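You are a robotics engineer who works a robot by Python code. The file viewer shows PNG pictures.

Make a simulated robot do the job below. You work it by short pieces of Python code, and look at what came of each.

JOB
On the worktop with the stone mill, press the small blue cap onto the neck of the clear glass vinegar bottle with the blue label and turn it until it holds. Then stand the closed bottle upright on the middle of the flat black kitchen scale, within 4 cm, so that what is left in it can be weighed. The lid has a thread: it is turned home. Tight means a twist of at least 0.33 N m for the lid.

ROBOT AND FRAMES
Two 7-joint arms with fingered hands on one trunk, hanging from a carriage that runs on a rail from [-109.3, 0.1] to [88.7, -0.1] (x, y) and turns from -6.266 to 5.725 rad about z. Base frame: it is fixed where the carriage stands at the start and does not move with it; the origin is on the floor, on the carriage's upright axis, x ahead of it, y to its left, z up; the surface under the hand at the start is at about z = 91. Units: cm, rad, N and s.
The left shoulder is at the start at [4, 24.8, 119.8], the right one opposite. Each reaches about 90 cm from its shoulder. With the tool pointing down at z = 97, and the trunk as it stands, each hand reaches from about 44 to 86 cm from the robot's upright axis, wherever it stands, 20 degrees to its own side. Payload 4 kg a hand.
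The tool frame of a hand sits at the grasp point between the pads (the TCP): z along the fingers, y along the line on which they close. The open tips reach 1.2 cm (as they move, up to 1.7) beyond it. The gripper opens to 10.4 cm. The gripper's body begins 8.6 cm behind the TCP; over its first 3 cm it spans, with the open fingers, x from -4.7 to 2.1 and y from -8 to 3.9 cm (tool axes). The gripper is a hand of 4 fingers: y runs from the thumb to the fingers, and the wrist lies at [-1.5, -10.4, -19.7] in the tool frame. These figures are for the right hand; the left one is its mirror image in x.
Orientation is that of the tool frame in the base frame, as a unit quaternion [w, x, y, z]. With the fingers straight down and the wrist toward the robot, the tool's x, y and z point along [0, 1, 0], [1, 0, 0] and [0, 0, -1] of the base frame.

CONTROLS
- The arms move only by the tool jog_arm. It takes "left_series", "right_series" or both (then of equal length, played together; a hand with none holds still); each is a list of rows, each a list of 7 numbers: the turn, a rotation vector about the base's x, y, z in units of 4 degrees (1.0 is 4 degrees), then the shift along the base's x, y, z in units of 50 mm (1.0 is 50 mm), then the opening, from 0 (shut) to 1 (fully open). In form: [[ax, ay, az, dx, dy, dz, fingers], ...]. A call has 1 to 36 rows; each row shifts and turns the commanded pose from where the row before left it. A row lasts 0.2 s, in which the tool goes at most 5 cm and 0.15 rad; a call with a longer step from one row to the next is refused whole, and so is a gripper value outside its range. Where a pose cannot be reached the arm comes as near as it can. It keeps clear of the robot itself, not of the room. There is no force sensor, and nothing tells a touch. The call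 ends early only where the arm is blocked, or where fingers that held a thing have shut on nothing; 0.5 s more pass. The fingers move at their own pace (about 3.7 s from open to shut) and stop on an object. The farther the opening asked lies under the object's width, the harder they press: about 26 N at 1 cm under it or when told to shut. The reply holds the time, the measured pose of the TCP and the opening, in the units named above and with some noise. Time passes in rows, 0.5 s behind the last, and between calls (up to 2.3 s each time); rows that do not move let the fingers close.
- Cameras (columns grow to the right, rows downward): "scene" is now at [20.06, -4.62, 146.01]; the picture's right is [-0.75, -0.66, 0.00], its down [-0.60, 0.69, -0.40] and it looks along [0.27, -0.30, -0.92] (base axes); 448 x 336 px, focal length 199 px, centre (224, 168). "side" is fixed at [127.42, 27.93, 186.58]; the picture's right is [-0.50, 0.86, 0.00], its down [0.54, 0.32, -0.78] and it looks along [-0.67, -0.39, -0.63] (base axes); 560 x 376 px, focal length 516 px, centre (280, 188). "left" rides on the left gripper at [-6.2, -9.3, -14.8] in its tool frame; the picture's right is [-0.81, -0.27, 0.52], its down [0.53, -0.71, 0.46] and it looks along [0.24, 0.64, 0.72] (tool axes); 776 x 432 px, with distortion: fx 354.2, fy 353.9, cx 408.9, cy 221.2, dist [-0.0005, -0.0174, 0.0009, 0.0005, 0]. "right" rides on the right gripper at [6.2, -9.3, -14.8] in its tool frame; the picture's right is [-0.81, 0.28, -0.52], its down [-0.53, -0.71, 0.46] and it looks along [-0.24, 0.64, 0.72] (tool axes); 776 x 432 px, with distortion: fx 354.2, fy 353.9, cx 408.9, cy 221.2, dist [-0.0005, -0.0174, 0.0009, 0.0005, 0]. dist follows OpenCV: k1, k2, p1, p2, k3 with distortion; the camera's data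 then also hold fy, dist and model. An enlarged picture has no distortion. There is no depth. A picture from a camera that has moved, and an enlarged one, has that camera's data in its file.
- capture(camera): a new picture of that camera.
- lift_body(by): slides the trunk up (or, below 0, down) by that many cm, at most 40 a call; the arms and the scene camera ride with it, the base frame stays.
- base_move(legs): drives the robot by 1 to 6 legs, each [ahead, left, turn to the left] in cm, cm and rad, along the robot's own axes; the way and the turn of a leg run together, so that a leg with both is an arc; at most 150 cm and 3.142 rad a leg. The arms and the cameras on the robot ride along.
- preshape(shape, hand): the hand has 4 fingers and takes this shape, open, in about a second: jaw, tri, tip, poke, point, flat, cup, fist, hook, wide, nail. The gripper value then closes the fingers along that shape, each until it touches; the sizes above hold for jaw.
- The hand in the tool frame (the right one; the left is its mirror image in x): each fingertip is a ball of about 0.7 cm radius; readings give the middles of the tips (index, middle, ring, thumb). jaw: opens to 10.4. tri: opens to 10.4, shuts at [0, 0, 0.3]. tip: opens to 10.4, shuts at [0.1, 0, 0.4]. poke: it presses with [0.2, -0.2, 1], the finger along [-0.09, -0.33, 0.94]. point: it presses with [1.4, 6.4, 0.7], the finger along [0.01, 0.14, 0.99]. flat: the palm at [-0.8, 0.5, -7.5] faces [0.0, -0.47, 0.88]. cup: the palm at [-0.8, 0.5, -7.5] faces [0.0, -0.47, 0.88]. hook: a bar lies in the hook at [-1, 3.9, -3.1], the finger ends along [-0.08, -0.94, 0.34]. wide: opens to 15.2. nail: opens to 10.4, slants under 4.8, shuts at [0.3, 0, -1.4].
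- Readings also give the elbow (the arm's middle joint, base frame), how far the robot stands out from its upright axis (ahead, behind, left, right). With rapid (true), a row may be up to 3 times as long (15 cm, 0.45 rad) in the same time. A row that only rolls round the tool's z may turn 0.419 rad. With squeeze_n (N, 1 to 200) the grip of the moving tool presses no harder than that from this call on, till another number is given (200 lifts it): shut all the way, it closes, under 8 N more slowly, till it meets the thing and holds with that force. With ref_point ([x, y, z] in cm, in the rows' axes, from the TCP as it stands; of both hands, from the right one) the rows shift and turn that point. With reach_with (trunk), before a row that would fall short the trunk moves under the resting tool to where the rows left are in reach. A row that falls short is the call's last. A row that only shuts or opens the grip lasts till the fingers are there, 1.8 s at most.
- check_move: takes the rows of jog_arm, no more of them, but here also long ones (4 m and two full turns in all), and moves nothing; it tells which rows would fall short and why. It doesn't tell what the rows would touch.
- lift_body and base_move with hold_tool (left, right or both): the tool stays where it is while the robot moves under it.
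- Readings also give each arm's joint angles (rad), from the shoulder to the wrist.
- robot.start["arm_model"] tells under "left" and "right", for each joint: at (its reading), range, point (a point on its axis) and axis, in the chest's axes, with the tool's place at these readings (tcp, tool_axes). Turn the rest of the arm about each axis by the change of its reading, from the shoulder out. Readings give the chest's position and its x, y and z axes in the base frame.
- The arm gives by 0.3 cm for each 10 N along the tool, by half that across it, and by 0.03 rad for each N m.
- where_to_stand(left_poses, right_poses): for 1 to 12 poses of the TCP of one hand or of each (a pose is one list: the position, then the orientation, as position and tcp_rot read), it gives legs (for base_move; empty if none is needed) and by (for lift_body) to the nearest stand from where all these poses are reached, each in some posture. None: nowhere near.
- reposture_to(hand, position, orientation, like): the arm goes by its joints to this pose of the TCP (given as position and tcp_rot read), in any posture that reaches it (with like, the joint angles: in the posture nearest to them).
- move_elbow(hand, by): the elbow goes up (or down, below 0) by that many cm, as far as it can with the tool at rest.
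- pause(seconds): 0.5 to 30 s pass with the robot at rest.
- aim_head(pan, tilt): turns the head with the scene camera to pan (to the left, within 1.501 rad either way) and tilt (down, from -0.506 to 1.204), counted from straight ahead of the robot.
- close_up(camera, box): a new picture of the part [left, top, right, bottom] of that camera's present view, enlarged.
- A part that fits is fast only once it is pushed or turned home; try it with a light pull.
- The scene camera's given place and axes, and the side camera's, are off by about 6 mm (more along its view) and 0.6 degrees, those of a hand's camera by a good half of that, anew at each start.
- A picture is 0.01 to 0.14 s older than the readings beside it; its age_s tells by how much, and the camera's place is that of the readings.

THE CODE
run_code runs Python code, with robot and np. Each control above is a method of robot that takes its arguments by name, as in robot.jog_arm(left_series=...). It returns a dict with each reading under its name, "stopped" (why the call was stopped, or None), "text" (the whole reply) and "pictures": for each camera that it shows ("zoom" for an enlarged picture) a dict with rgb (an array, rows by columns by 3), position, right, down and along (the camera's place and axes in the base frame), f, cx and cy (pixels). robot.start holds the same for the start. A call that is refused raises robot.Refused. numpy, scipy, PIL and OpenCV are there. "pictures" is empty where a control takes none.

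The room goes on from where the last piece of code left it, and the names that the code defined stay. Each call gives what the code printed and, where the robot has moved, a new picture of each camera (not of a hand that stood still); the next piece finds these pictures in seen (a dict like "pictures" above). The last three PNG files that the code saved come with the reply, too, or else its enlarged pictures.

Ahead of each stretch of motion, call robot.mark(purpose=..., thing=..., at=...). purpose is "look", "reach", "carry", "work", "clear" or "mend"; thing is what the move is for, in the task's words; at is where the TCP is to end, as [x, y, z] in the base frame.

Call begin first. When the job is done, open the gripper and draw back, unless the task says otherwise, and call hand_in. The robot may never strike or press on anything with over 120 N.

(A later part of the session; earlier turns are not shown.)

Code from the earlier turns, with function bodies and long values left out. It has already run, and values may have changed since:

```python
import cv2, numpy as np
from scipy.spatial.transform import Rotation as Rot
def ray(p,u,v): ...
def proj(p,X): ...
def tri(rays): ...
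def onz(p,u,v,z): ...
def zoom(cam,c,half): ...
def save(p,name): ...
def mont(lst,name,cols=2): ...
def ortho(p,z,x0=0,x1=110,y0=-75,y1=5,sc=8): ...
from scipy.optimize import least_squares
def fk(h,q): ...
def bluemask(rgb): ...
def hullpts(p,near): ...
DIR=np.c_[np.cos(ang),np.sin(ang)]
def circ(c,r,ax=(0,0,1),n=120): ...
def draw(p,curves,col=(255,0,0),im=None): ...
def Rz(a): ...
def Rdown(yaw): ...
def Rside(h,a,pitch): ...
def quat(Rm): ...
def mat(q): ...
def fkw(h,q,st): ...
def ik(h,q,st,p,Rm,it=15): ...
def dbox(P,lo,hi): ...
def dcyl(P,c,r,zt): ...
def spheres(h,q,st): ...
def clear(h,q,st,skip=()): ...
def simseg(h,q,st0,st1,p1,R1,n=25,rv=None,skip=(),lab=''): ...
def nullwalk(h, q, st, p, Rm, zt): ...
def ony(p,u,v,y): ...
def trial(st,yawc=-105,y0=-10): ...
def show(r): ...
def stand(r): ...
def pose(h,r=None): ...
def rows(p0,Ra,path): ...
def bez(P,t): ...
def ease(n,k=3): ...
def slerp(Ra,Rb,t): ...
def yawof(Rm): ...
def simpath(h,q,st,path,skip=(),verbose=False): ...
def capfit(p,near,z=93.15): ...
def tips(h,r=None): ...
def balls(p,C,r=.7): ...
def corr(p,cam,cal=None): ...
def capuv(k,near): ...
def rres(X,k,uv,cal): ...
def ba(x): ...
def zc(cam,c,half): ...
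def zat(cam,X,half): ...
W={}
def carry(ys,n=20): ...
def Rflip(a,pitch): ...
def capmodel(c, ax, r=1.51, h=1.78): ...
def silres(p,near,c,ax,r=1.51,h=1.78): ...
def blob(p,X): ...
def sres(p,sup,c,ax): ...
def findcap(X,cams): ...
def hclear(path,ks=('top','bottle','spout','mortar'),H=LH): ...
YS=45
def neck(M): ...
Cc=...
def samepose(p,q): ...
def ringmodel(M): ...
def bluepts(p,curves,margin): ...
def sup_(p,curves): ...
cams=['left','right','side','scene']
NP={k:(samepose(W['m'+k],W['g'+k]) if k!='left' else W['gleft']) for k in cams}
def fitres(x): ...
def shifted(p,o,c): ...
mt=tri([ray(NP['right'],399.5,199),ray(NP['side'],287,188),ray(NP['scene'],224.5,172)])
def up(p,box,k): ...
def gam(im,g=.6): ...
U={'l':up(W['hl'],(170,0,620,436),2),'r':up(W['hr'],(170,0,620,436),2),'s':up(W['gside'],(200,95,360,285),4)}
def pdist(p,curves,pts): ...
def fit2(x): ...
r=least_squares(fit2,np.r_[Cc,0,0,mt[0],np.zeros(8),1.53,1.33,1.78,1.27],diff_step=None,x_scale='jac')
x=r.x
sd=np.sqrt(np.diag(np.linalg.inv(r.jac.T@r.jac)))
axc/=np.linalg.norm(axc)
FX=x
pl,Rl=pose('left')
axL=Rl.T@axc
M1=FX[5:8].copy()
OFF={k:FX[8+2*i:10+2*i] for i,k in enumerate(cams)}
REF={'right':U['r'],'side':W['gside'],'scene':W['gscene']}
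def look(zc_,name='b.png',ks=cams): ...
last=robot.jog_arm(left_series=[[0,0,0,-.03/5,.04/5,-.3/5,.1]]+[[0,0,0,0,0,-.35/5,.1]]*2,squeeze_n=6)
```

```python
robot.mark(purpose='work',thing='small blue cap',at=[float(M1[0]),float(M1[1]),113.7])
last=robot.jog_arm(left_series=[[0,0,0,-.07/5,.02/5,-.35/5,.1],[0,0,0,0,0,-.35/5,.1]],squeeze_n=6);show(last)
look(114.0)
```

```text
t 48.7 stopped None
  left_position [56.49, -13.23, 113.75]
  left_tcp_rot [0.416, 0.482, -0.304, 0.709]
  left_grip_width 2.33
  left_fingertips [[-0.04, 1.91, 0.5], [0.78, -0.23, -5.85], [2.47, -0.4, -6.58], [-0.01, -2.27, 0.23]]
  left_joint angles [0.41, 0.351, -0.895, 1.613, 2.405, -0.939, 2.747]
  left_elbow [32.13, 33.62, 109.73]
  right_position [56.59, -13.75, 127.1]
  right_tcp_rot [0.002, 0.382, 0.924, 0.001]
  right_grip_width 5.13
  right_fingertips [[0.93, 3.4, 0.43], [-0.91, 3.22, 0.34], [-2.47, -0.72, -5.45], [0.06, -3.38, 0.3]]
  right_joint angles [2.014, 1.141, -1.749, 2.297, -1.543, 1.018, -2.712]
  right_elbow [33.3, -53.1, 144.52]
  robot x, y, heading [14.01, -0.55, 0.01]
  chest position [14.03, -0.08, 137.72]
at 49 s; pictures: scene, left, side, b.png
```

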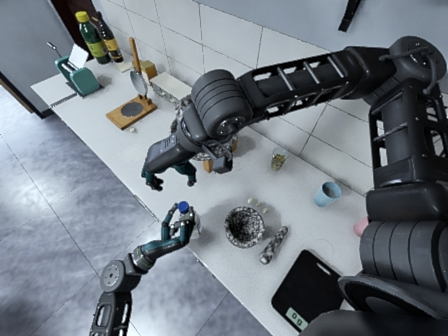

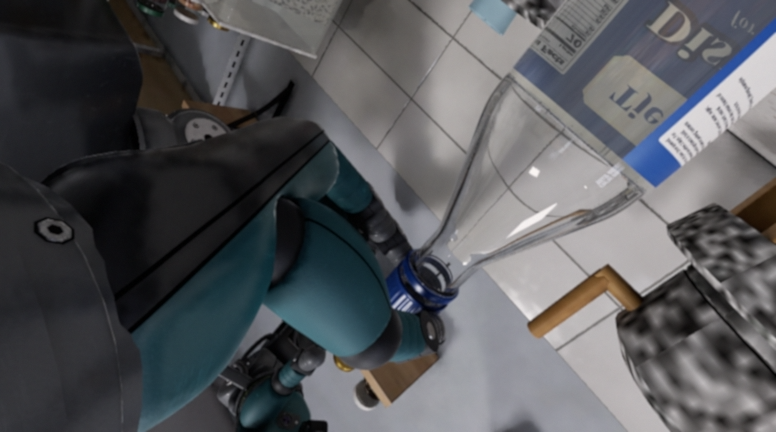

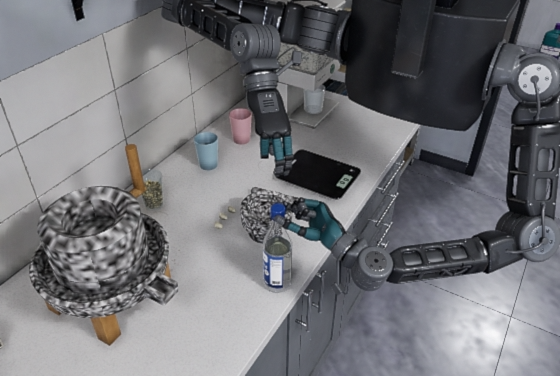

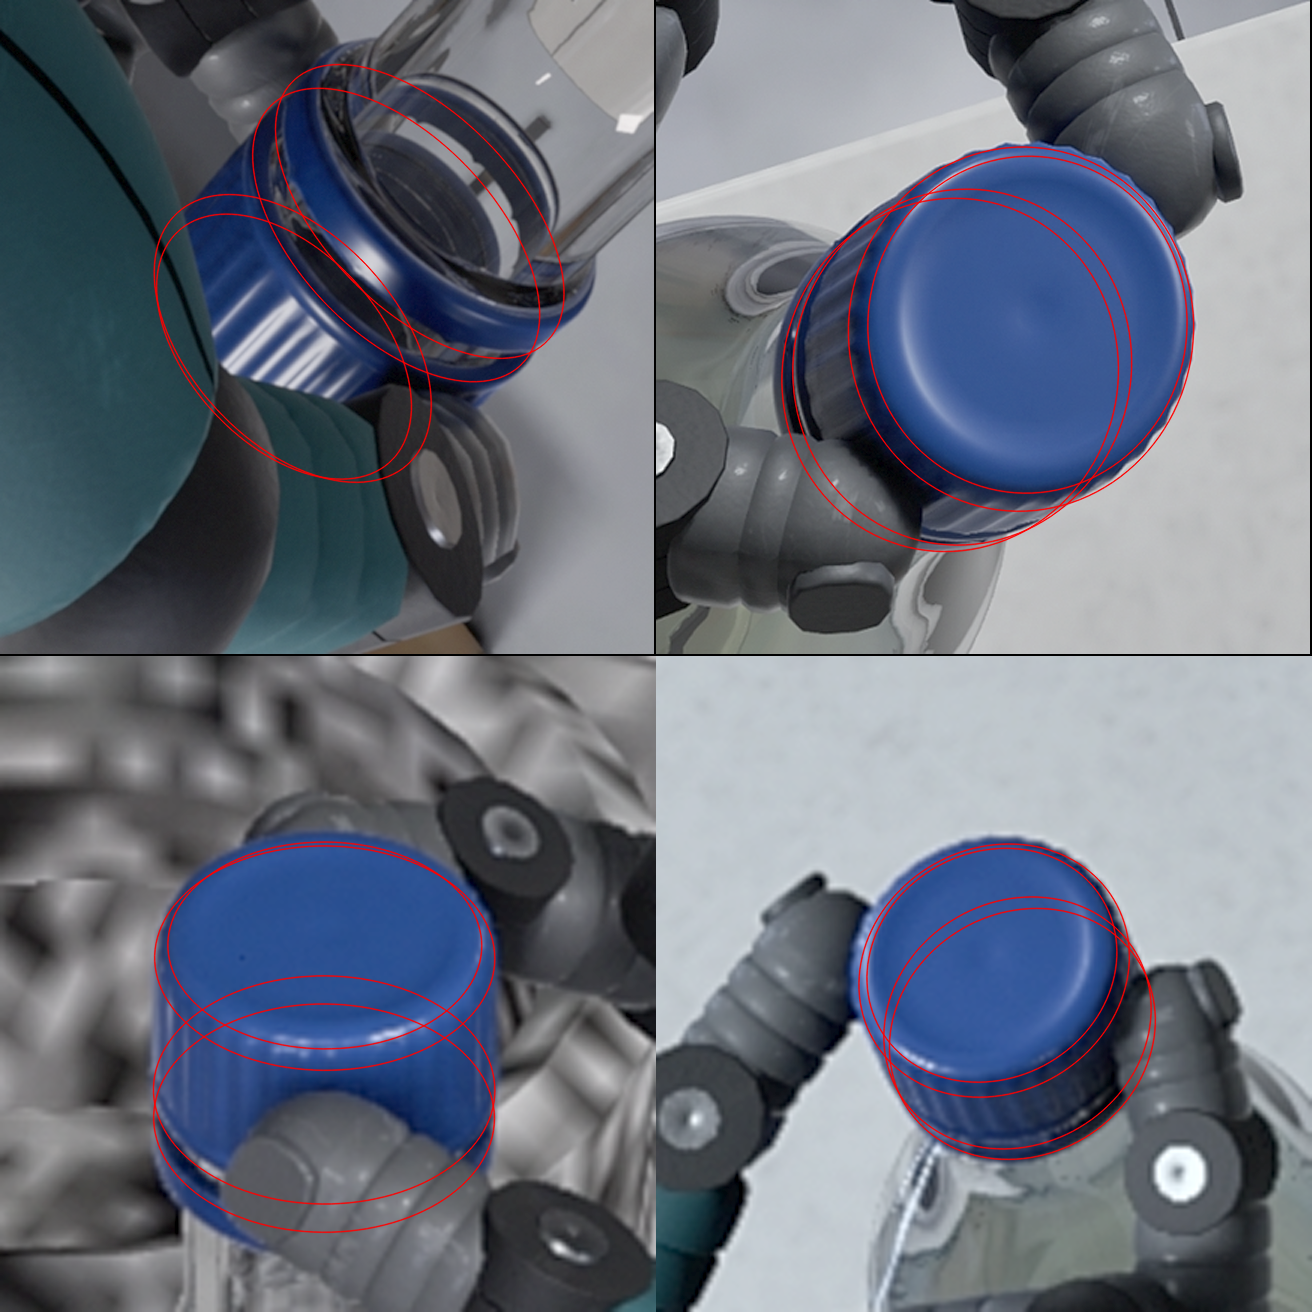

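```python
B=M1[:2].copy();st=stand(last);pl,Rl=pose('left');pr,Rr=pose('right')
RG=Rside('left',-100,15);G=np.array([*B,101.3])+0.2*RG[:,2];pre=G-8.5*RG[:,2]
back=-Rl[:,2]*[1,1,0];back/=np.linalg.norm(back)
u2=np.array([np.cos(np.radians(-78)),np.sin(np.radians(-78)),0]);Rres=Rot.from_rotvec(-np.pi*u2).as_matrix()@RG
p1=pl+4.5*back
PL=[(pl,Rl,.5),(pl+1.5*back,Rl,.55),(p1,Rl,.6)]+[(bez([p1,p1+4*back,pre+[0,3,4],pre],t),Rot.from_rotvec(np.pi*t*u2).as_matrix()@slerp(Rl,Rres,t),.6+.4*t) for t in ease(24,2)]
simpath('left',last['left_joint angles'],st,PL[6:]);print(hclear(PL,('bottle','top')))
rl=rows(pl,Rl,PL);print(max(np.linalg.norm(x[:3]) for x in rl)*4)
c=robot.check_move(left_series=rl);print(c['text'])
```

```text
left err 0.000 jump 0.25 q [ 0.3   0.62 -0.93  1.83  1.48 -0.24  0.51] elb [ 28.  42. 112.] {'bottle': 1.6}
{'bottle': [-0.5, -0.0, 2.4, 2.6, 3.0, 3.3, 3.6, 3.9, 4.1, 4.3, 4.5, 4.3, 4.2, 4.2, 4.2, 4.1, 4.1, 4.2, 4.2, 4.4, 4.5, 4.5, 4.5, 4.4, 4.2, 3.9, 3.8], 'top': [12.6, 13.4, 15.4, 16.0, 17.0, 16.5, 16.1, 15.7, 15.4, 15.0, 14.6, 14.4, 14.1, 13.8, 13.6, 13.4, 13.2, 13.2, 12.8, 12.5, 12.2, 12.0, 11.8, 11.6, 11.5, 11.3, 11.2]}
7.6840255120713525
every row is in reach
left fingertips at the last pose, as now bent (base frame): [[59.7, -6.3, 103.2], [58.6, 0.4, 104.0], [58.7, 1.5, 102.6], [55.7, -5.4, 103.2]]
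at 49 s; pictures: scene, side
```

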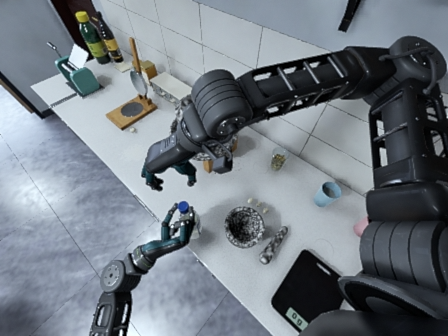

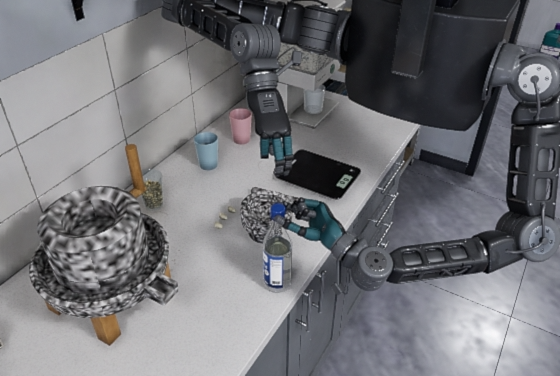

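```python
robot.mark(purpose='reach',thing='clear glass vinegar bottle',at=[float(v) for v in G])
last=robot.jog_arm(left_series=rl,squeeze_n=200);show(last)
last=robot.preshape(shape='jaw',hand='left');print(last['left_fingertips'])
look(114.0)
```

```text
t 55.4 stopped None
  left_position [57.78, -5.46, 103.15]
  left_tcp_rot [0.391, 0.606, 0.511, -0.467]
  left_grip_width 9.54
  left_fingertips [[-0.02, 5.43, 0.38], [0.92, -0.39, -4.83], [2.49, -0.74, -5.69], [0.04, -5.98, 0.23]]
  left_joint angles [0.286, 0.613, -0.923, 1.827, 1.508, -0.241, 0.473]
  left_elbow [27.56, 41.36, 111.56]
  right_position [56.57, -13.76, 127.09]
  right_tcp_rot [0.002, 0.382, 0.924, 0.001]
  right_grip_width 5.13
  right_fingertips [[0.93, 3.4, 0.43], [-0.91, 3.22, 0.34], [-2.47, -0.72, -5.45], [0.06, -3.38, 0.3]]
  right_joint angles [2.014, 1.141, -1.749, 2.297, -1.543, 1.018, -2.712]
  right_elbow [33.3, -53.1, 144.52]
  robot x, y, heading [14.01, -0.55, 0.01]
  chest position [14.01, -0.08, 137.73]
[[-0.53, 5.77, 0.28], [1.11, 5.42, 0.35], [2.8, 5.09, 0.24], [0.03, -5.94, 0.14]]
at 57 s; pictures: scene, left, side, b.png
```

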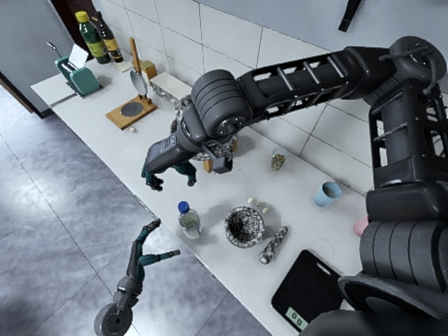

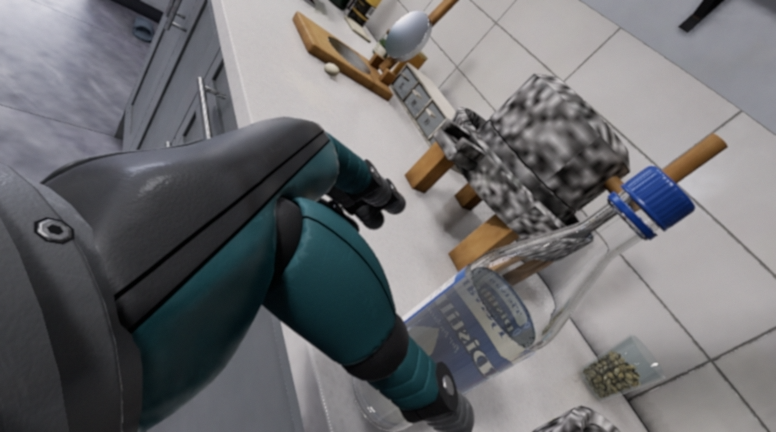

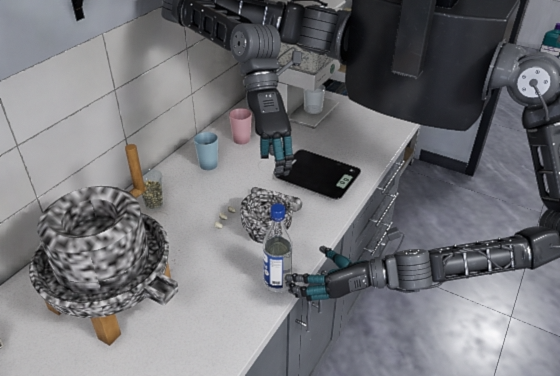

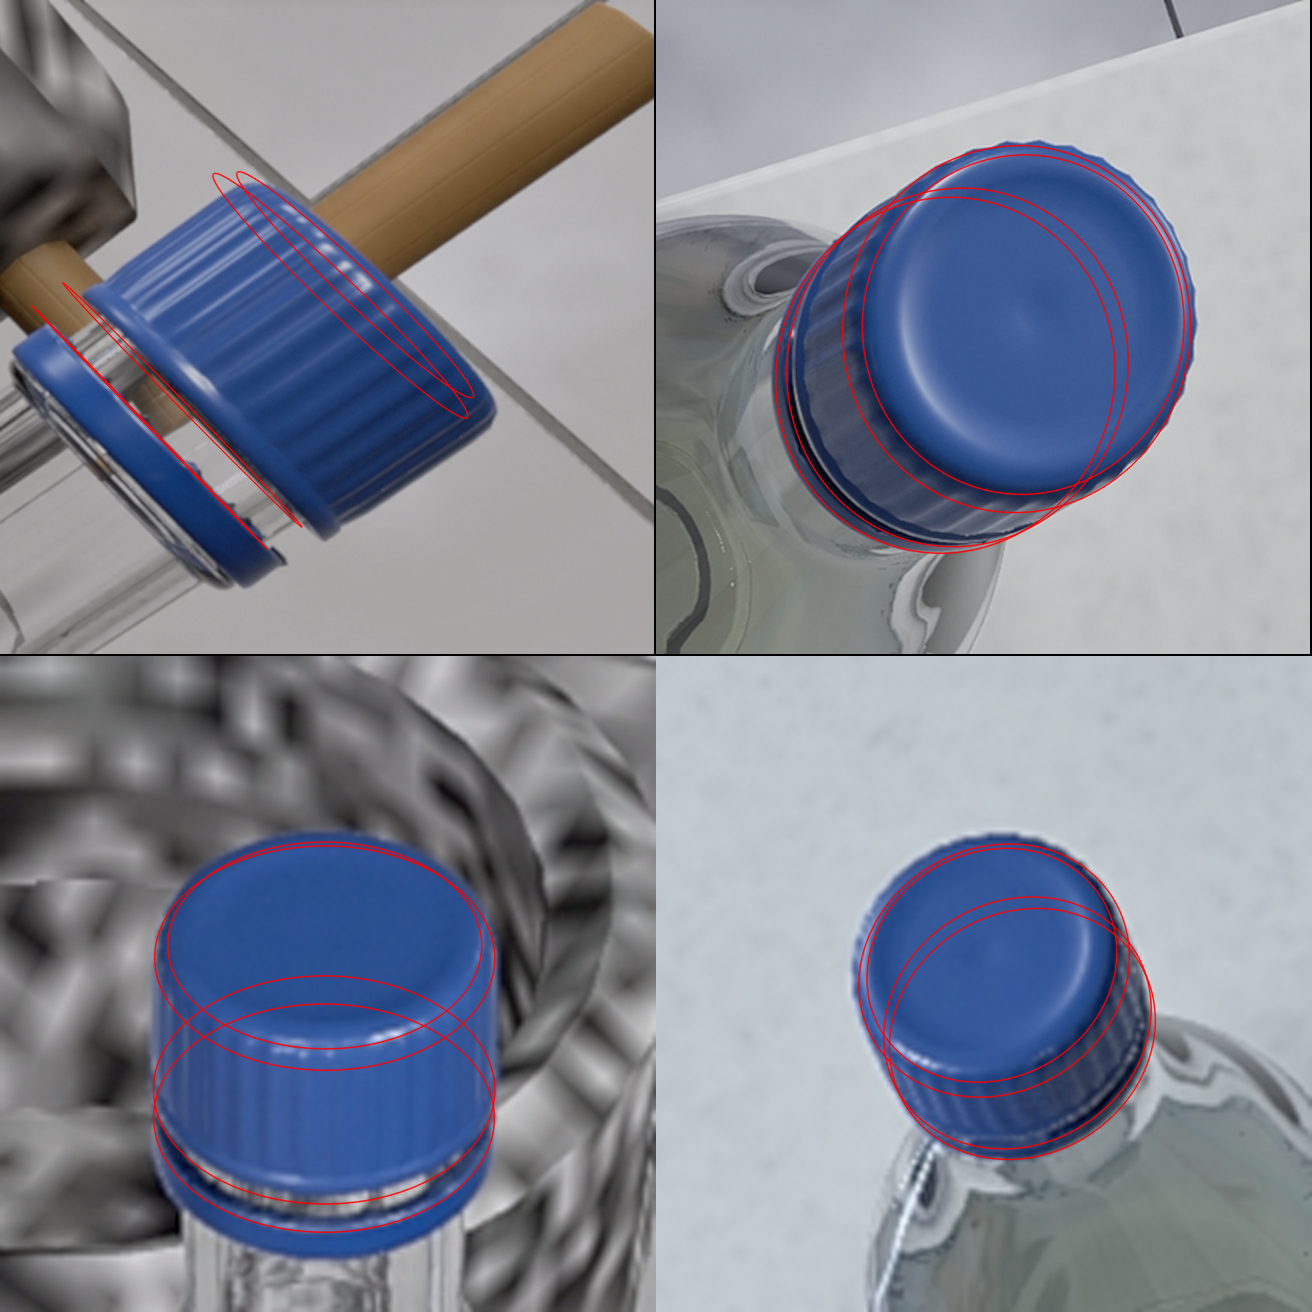

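```python
W['gap0']=W['kleft']
def capin(cam,X,half,z):
    p=zat(cam,X,half);W['c'+cam]=p
    r_,g_,b_=[p['rgb'][...,i].astype(int) for i in range(3)]
    mk=cv2.morphologyEx(((b_>r_*1.35+10)&(b_>g_*1.15+6)).astype(np.uint8),cv2.MORPH_OPEN,np.ones((2,2)))
    uv=proj(p,X)[0];dep=(np.array(X)-p['position'])@p['along'];ys,xs=np.nonzero(mk);k=np.hypot(xs-uv[0],ys-uv[1])<2.8*p['f']/dep
    sup=(np.c_[xs[k],ys[k]]@DIR.T).max(0)+.5
    upv=proj(p,np.array(X)+[0,0,1])[0]-uv;vis=DIR@upv/np.linalg.norm(upv)>.1
    f=lambda x:((sup_(p,capmodel([x[0],x[1],z],(0,0,1),1.56,1.75))-sup)*dep/p['f'])[vis]
    r=least_squares(f,X[:2]);r=least_squares(f,r.x,loss='cauchy',f_scale=.03);return r.x,np.median(abs(r.fun))
cr,e=capin('right',[*B,114.15],40,114.15);print(cr,e)
pl,Rl=pose('left');pr,Rr=pose('right')
Rs=Rdown(YS);tgr=np.array([*cr,114.5])-Rs@np.array([0,.05,0])
G=np.array([B[0]-.05,B[1],101.2])+0.2*RG[:,2]
T=ease(8,3)
PL=[(bez([pl,G-4*RG[:,2],G],t),slerp(Rl,RG,t),1-.14*t*t) for t in T]+[(G,RG,.72),(G,RG,.62),(G,RG,.35)]
PR=[(bez([pr,tgr+[0,0,4],tgr],t),slerp(Rr,Rs,t),.5) for t in ease(11,4)]
simpath('left',last['left_joint angles'],st,PL);simpath('right',last['right_joint angles'],st,PR)
rl=rows(pl,Rl,PL);rr=rows(pr,Rr,PR);c=robot.check_move(left_series=rl,right_series=rr);print(c['text'])
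if 'every row is in reach' in c['text'] and np.linalg.norm(cr-B)<.5:
    robot.mark(purpose='reach',thing='vinegar bottle (left hand) and small blue cap on its neck (right hand)',at=[float(v) for v in tgr])
    last=robot.jog_arm(left_series=rl,right_series=rr,squeeze_n=200);show(last)
    def look2(zc_,name='b.png'):
        ims=[]
        for cam,half in [('left',75),('right',70),('side',32),('scene',28)]:
            p=zat(cam,[*B,113.8],half);H,Wd=p['rgb'].shape[:2];cu,cv_=np.round(proj(p,[*B,113.8])[0]).astype(int)
            x0=int(np.clip(cu-218,0,Wd-436))
            p=up(p,(x0,0,x0+436,436),1.5) if cam in('left','right') else up(p,(cu-109,cv_-109,cu+109,cv_+109),3)
            W['k'+cam]=p;ims.append(draw(p,capmodel([*B,zc_],(0,0,1),1.56,1.75),im=gam(p['rgb'],.7)) if zc_ else gam(p['rgb'],.7))
        mont(ims,name)
    look2(114.15)
```

```text
[ 56.89719215 -13.47940049] 0.005258459584502416
  left err 0.000 jump 0.08 q [ 0.24  0.37 -0.93  1.71  1.12 -0.26  0.68] elb [ 27.  34. 108.] {'top': 6.1, 'mortar': 6.8, 'bottle': 1.7}
  right err 0.000 jump 0.06 q [ 1.8   1.13 -1.92  2.32 -1.93  0.82 -2.59] elb [ 35. -53. 140.] {'bottle': 3.4}
every row is in reach
left fingertips at the last pose, as now bent (base frame): [[62.3, -15.1, 101.8], [62.5, -14.8, 100.1], [62.7, -14.0, 98.6], [50.8, -12.8, 101.1]]
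right fingertips at the last pose, as now bent (base frame): [[58.6, -10.5, 114.0], [59.9, -11.8, 114.0], [58.2, -15.7, 119.9], [54.5, -15.9, 114.1]]
t 62.0 stopped None
  left_position [56.75, -13.58, 101.23]
  left_tcp_rot [0.392, 0.609, 0.51, -0.465]
  left_grip_width 6.11
  left_fingertips [[-0.6, 3.48, 0.33], [1.12, 3.49, 0.43], [2.79, 3.56, -0.03], [-0.02, -4.11, 0.31]]
  left_joint angles [0.246, 0.372, -0.93, 1.712, 1.124, -0.265, 0.681]
  left_elbow [27.07, 34.34, 107.96]
  right_position [56.77, -13.46, 114.46]
  right_tcp_rot [-0.001, 0.383, 0.924, -0.003]
  right_grip_width 5.13
  right_fingertips [[0.93, 3.4, 0.43], [-0.91, 3.22, 0.34], [-2.47, -0.72, -5.45], [0.06, -3.38, 0.3]]
  right_joint angles [1.784, 1.126, -1.915, 2.321, -1.93, 0.824, -2.59]
  right_elbow [34.82, -52.59, 140.68]
  robot x, y, heading [14.01, -0.55, 0.01]
  chest position [14.01, -0.07, 137.8]
at 62 s; pictures: scene, right, left, side, b.png
```

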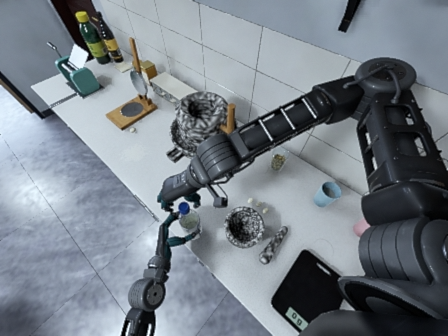

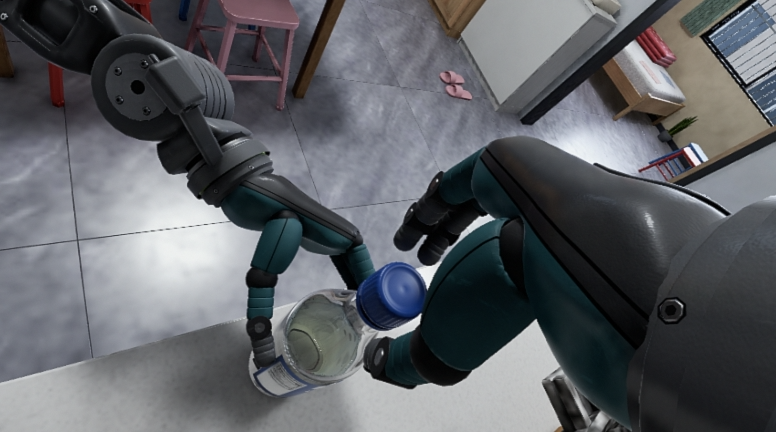

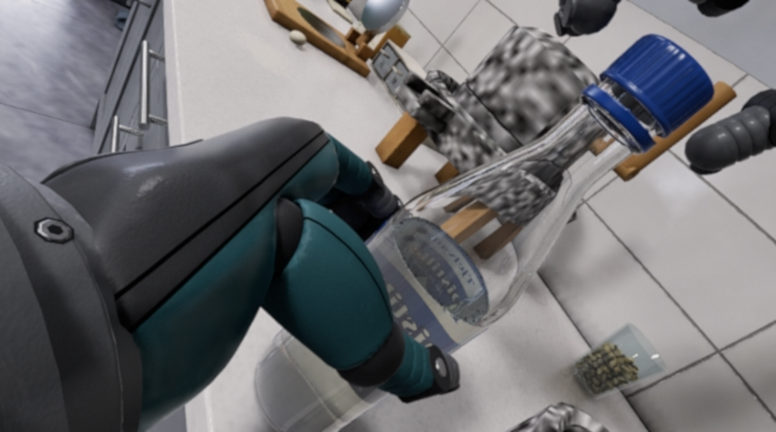

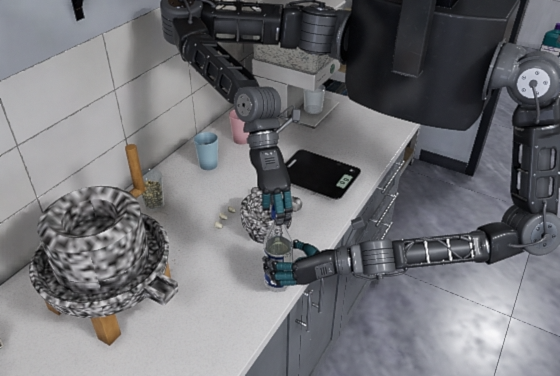

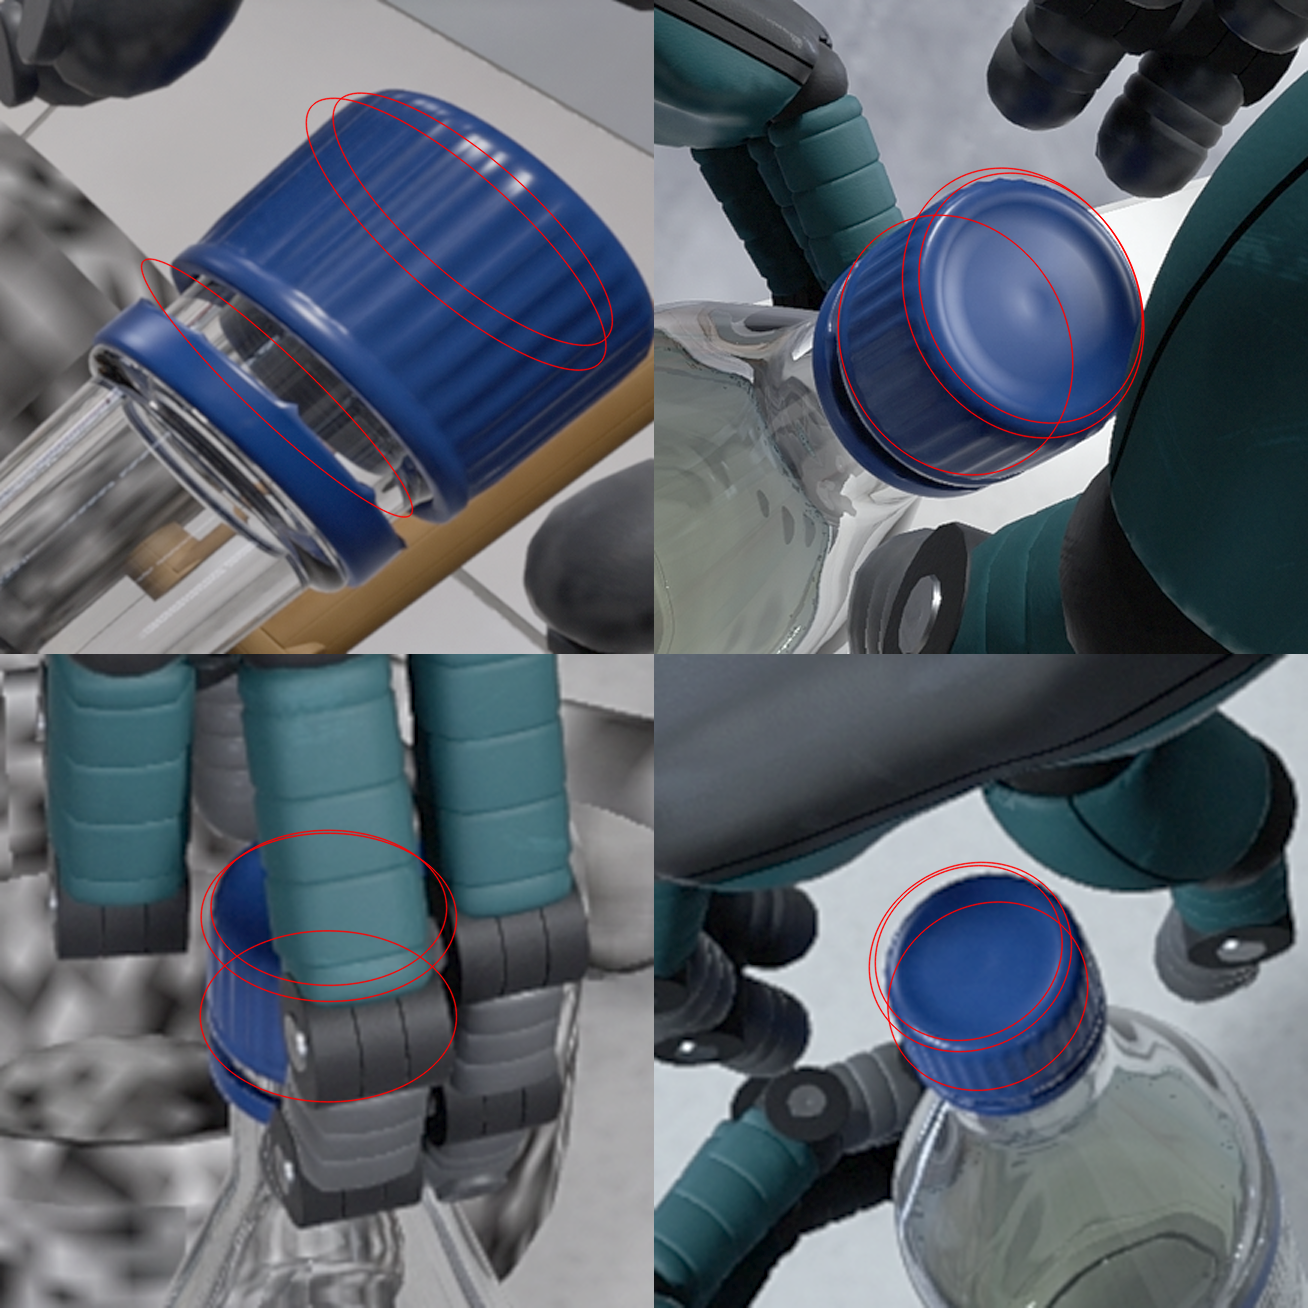

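```python
pr,Rr=pose('right')
cr,e=capin('right',[*B,114.15],70,114.15);print(cr,e,Rr.T@(np.array([*cr,114.15])-pr))
print(onz(W['kright'],1030-654,305,115.0))
for cam,half in(('left',75),('scene',28)):print(cam,capin(cam,[*B,114.15],half,114.15))
p=zat('left',[*B,114],110);save(draw(p,balls(p,tips('right'))+capmodel([*cr,114.15],(0,0,1),1.56,1.75)),'a.png')
p=zat('scene',[*B,110],28);save(draw(up(p,(74,0,374,336),2),balls(p,tips('right'))+capmodel([*cr,114.15],(0,0,1),1.56,1.75)),'b.png')
p=zc('right',(310,320),80);save(draw(p,balls(p,tips('left'))),'c.png')
print(robot.capture(camera='left')['text'])
```

```text
[ 56.63231783 -13.48971121] 0.015685306293975625 [ 0.07642827 -0.11644517  0.31070625]
[ 56.58461557 -13.4855418  115.        ]
left (array([ 56.28289641, -12.93431837]), np.float64(0.01732507384409744))
scene (array([ 56.31225762, -13.38324958]), np.float64(0.008177623921939743))
taken
at 62 s; pictures: a.png, b.png, c.png
```

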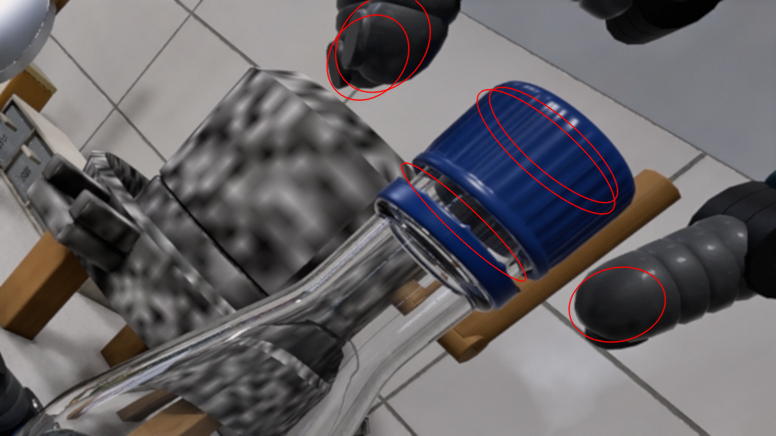

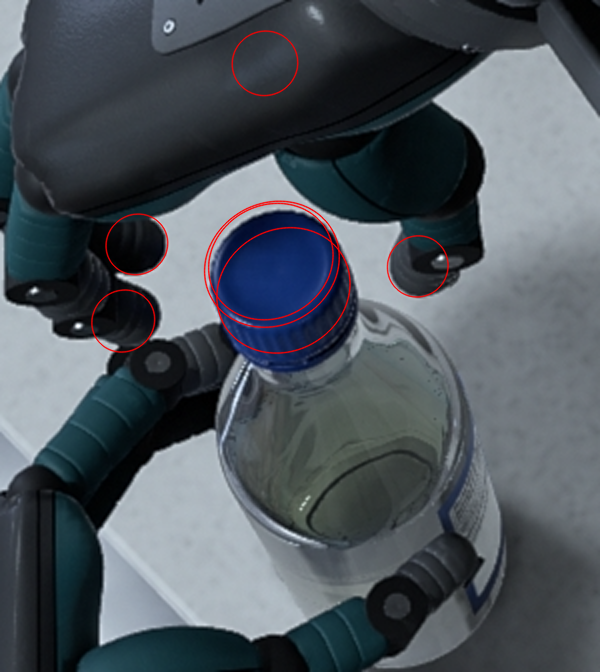

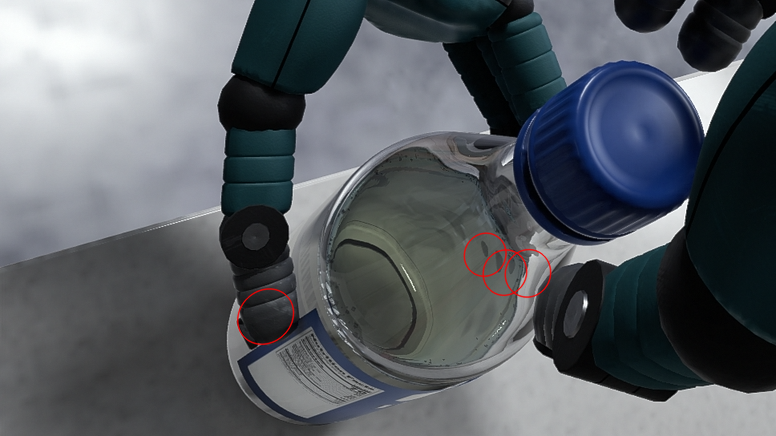

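```python
W['gap1']=W['kleft']
robot.mark(purpose='reach',thing='small blue cap',at=[56.47,-13.45,114.46])
last=robot.jog_arm(right_series=[[0,0,0,-.3/5,0,0,.38],[0,0,0,0,0,0,.1]],squeeze_n=12);show(last)
pr,Rr=pose('right');tp=np.array(last['right_fingertips'])[[0,1,3],:2]
cc=least_squares(lambda x:np.linalg.norm(tp-x[:2],axis=1)-x[2],[0,0,2]).x;print('circle through tips',cc)
look2(None)
```

```text
t 63.5 stopped None
  left_position [56.71, -13.63, 101.24]
  left_tcp_rot [0.392, 0.609, 0.509, -0.464]
  left_grip_width 5.18
  left_fingertips [[-0.47, 3.48, 0.38], [1.12, 3.41, 0.37], [2.79, 3.56, -0.03], [0.02, -3.88, 0.3]]
  left_joint angles [0.244, 0.372, -0.932, 1.712, 1.124, -0.264, 0.679]
  left_elbow [27.07, 34.34, 107.96]
  right_position [56.49, -13.52, 114.42]
  right_tcp_rot [-0.001, 0.381, 0.924, -0.002]
  right_grip_width 2.27
  right_fingertips [[0.91, 1.79, 0.37], [-0.86, 1.93, 0.43], [-2.52, -0.7, -6.05], [0.01, -1.99, 0.28]]
  right_joint angles [1.784, 1.131, -1.915, 2.33, -1.937, 0.826, -2.583]
  right_elbow [34.68, -52.92, 140.17]
  robot x, y, heading [14.01, -0.55, 0.01]
  chest position [14.0, -0.08, 137.8]
circle through tips [-0.119122    0.03788619  2.03199284]
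at 64 s; pictures: scene, right, left, side, b.png
```

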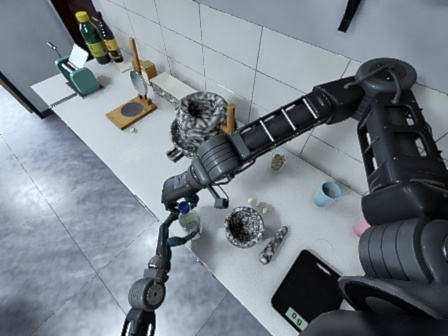

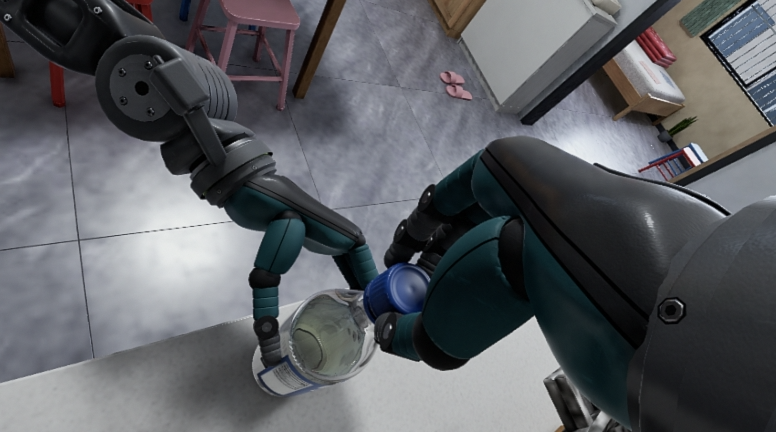

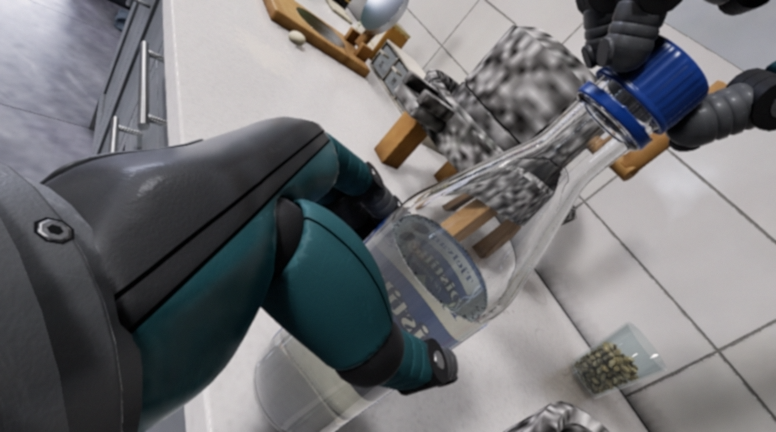

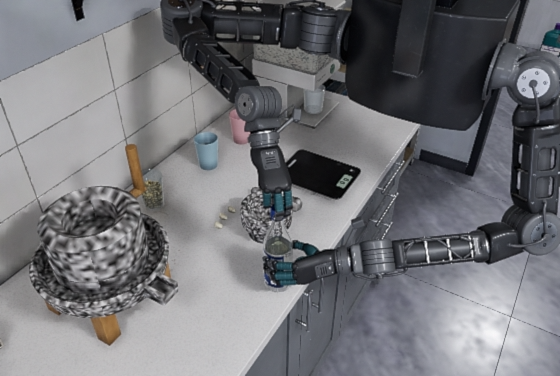

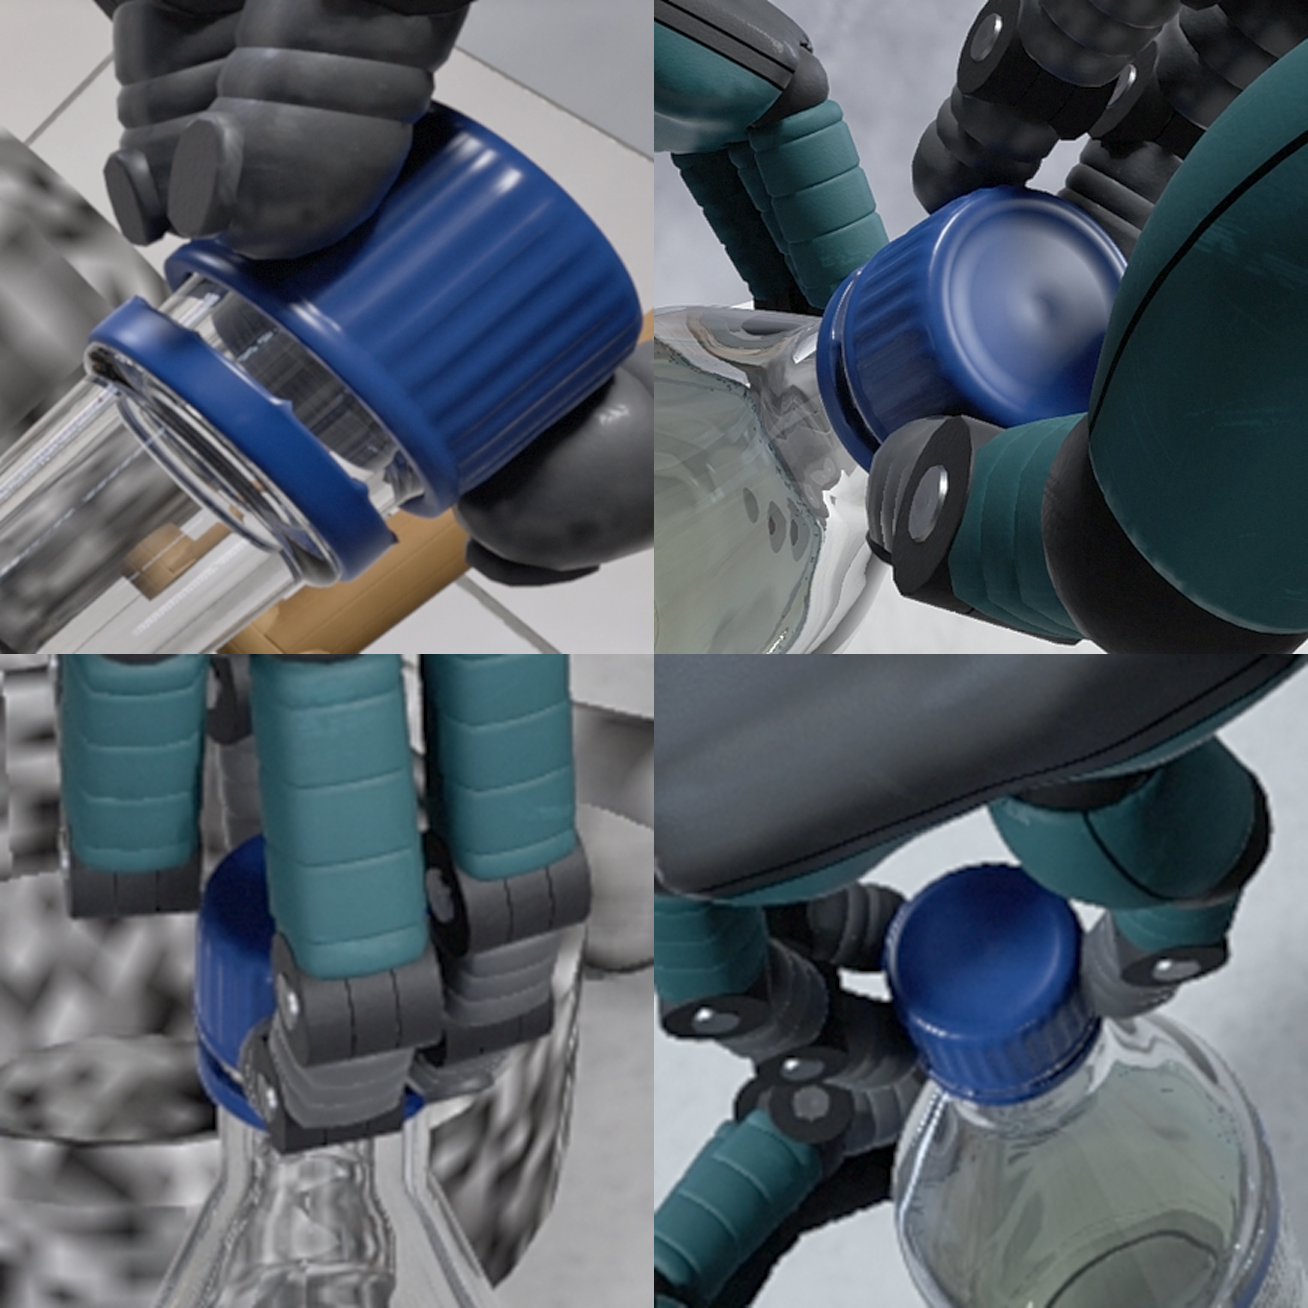

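```python
def turn(deg,g,sq,dz0=0.,pitch=.32,step=8.45):
    n=int(np.ceil(abs(deg)/step));a=deg/n
    rr=[[0,0,float(-a/4),0,0,float((-pitch*a/360-(dz0/2 if i<2 else 0))/5),g] for i in range(n)]
    return robot.jog_arm(right_series=rr,squeeze_n=sq)
GAP=[]
def gapshot():
    p=robot.close_up(camera='left',box=[510,15,776,163])['pictures']['zoom'];GAP.append(p);return p
gapshot()
robot.mark(purpose='work',thing='small blue cap',at=[56.49,-13.5,114.0])
last=turn(110,.1,12,dz0=.2);show(last);print(yawof(pose('right')[1]))
gapshot();mont([gam(p['rgb'],.7) for p in GAP[-2:]],'a.png')
```

```text
t 66.8 stopped None
  left_position [56.75, -13.61, 101.24]
  left_tcp_rot [0.392, 0.609, 0.51, -0.465]
  left_grip_width 5.22
  left_fingertips [[-0.61, 3.35, 0.45], [1.12, 3.41, 0.37], [2.61, 3.53, 0.02], [0.02, -3.88, 0.3]]
  left_joint angles [0.243, 0.37, -0.927, 1.716, 1.117, -0.269, 0.684]
  left_elbow [27.2, 34.04, 107.94]
  right_position [56.59, -13.51, 114.25]
  right_tcp_rot [-0.002, 0.976, 0.216, 0.005]
  right_grip_width 2.45
  right_fingertips [[0.91, 1.79, 0.37], [-0.86, 1.93, 0.43], [-2.48, -0.4, -6.58], [0.05, -2.1, 0.32]]
  right_joint angles [1.826, 0.518, -1.923, 2.121, -1.777, 1.848, -0.442]
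  right_elbow [47.16, -38.22, 144.21]
  robot x, y, heading [14.0, -0.55, 0.01]
  chest position [14.03, -0.04, 137.65]
-65.04132479908598
at 67 s; pictures: scene, right, side, a.png
```

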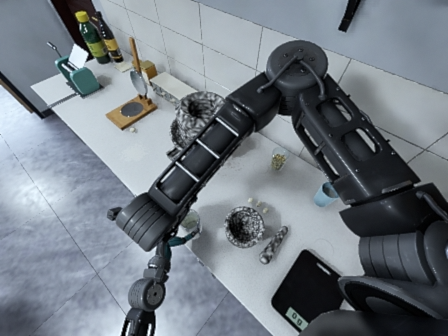

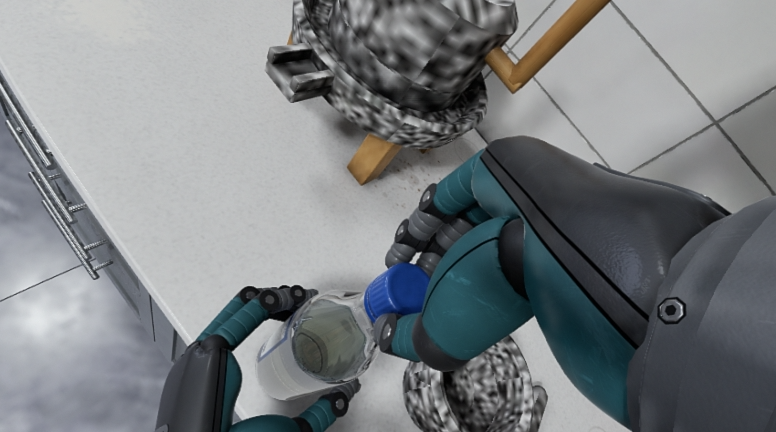

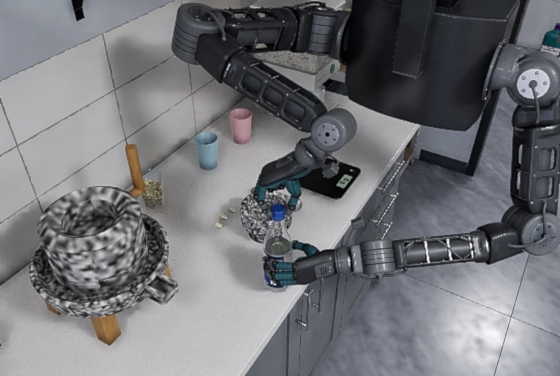

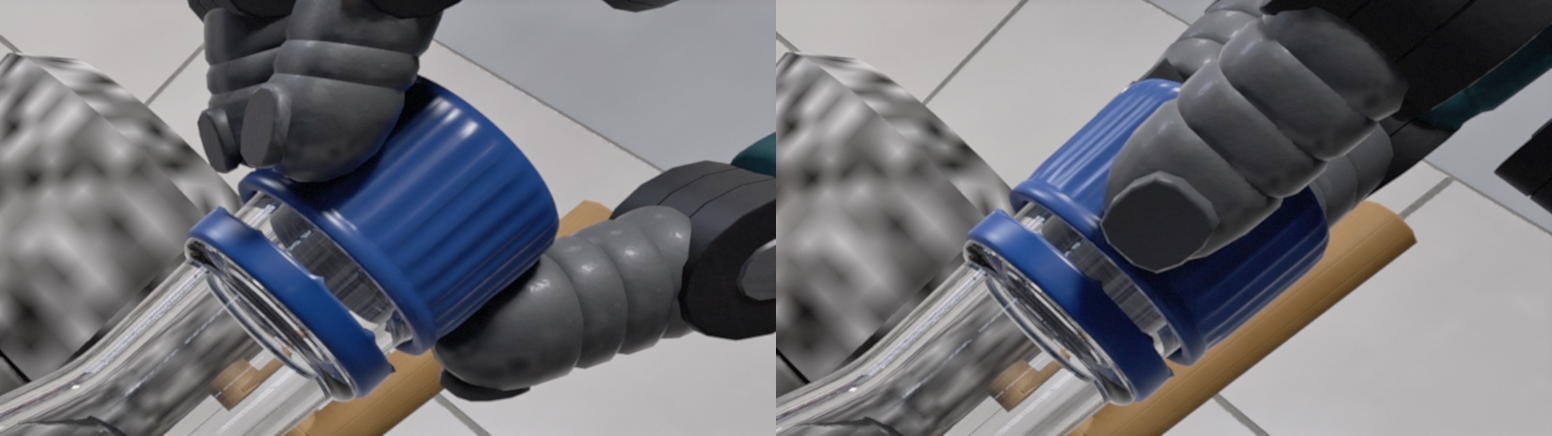

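```python
robot.mark(purpose='work',thing='small blue cap',at=[56.49,-13.5,114.0])
RC=[]
def capshot():
    p=robot.close_up(camera='right',box=[330,255,460,327])['pictures']['zoom'];RC.append(p);return p
capshot()
last=turn(135,.1,18,pitch=.4);show(last);print(yawof(pose('right')[1]))
gapshot();capshot();mont([gam(p['rgb'],.7) for p in GAP[-2:]+RC[-2:]],'a.png')
```

```text
t 70.4 stopped None
  left_position [56.79, -13.56, 101.24]
  left_tcp_rot [0.392, 0.609, 0.51, -0.465]
  left_grip_width 5.22
  left_fingertips [[-0.61, 3.35, 0.45], [1.12, 3.41, 0.37], [2.61, 3.53, 0.02], [0.13, -3.94, 0.3]]
  left_joint angles [0.246, 0.374, -0.93, 1.712, 1.126, -0.265, 0.681]
  left_elbow [27.22, 34.42, 108.13]
  right_position [56.62, -13.57, 113.98]
  right_tcp_rot [-0.004, -0.572, 0.82, -0.003]
  right_grip_width 2.24
  right_fingertips [[0.83, 1.65, 0.38], [-0.86, 1.93, 0.43], [-2.48, -0.4, -6.58], [-0.08, -2.01, 0.4]]
  right_joint angles [1.883, 0.609, -2.087, 1.676, -0.714, 1.447, 1.166]
  right_elbow [45.35, -41.06, 145.28]
  robot x, y, heading [14.0, -0.54, 0.01]
  chest position [14.17, -0.02, 137.89]
159.79634567147994
at 70 s; pictures: scene, right, side, a.png
```

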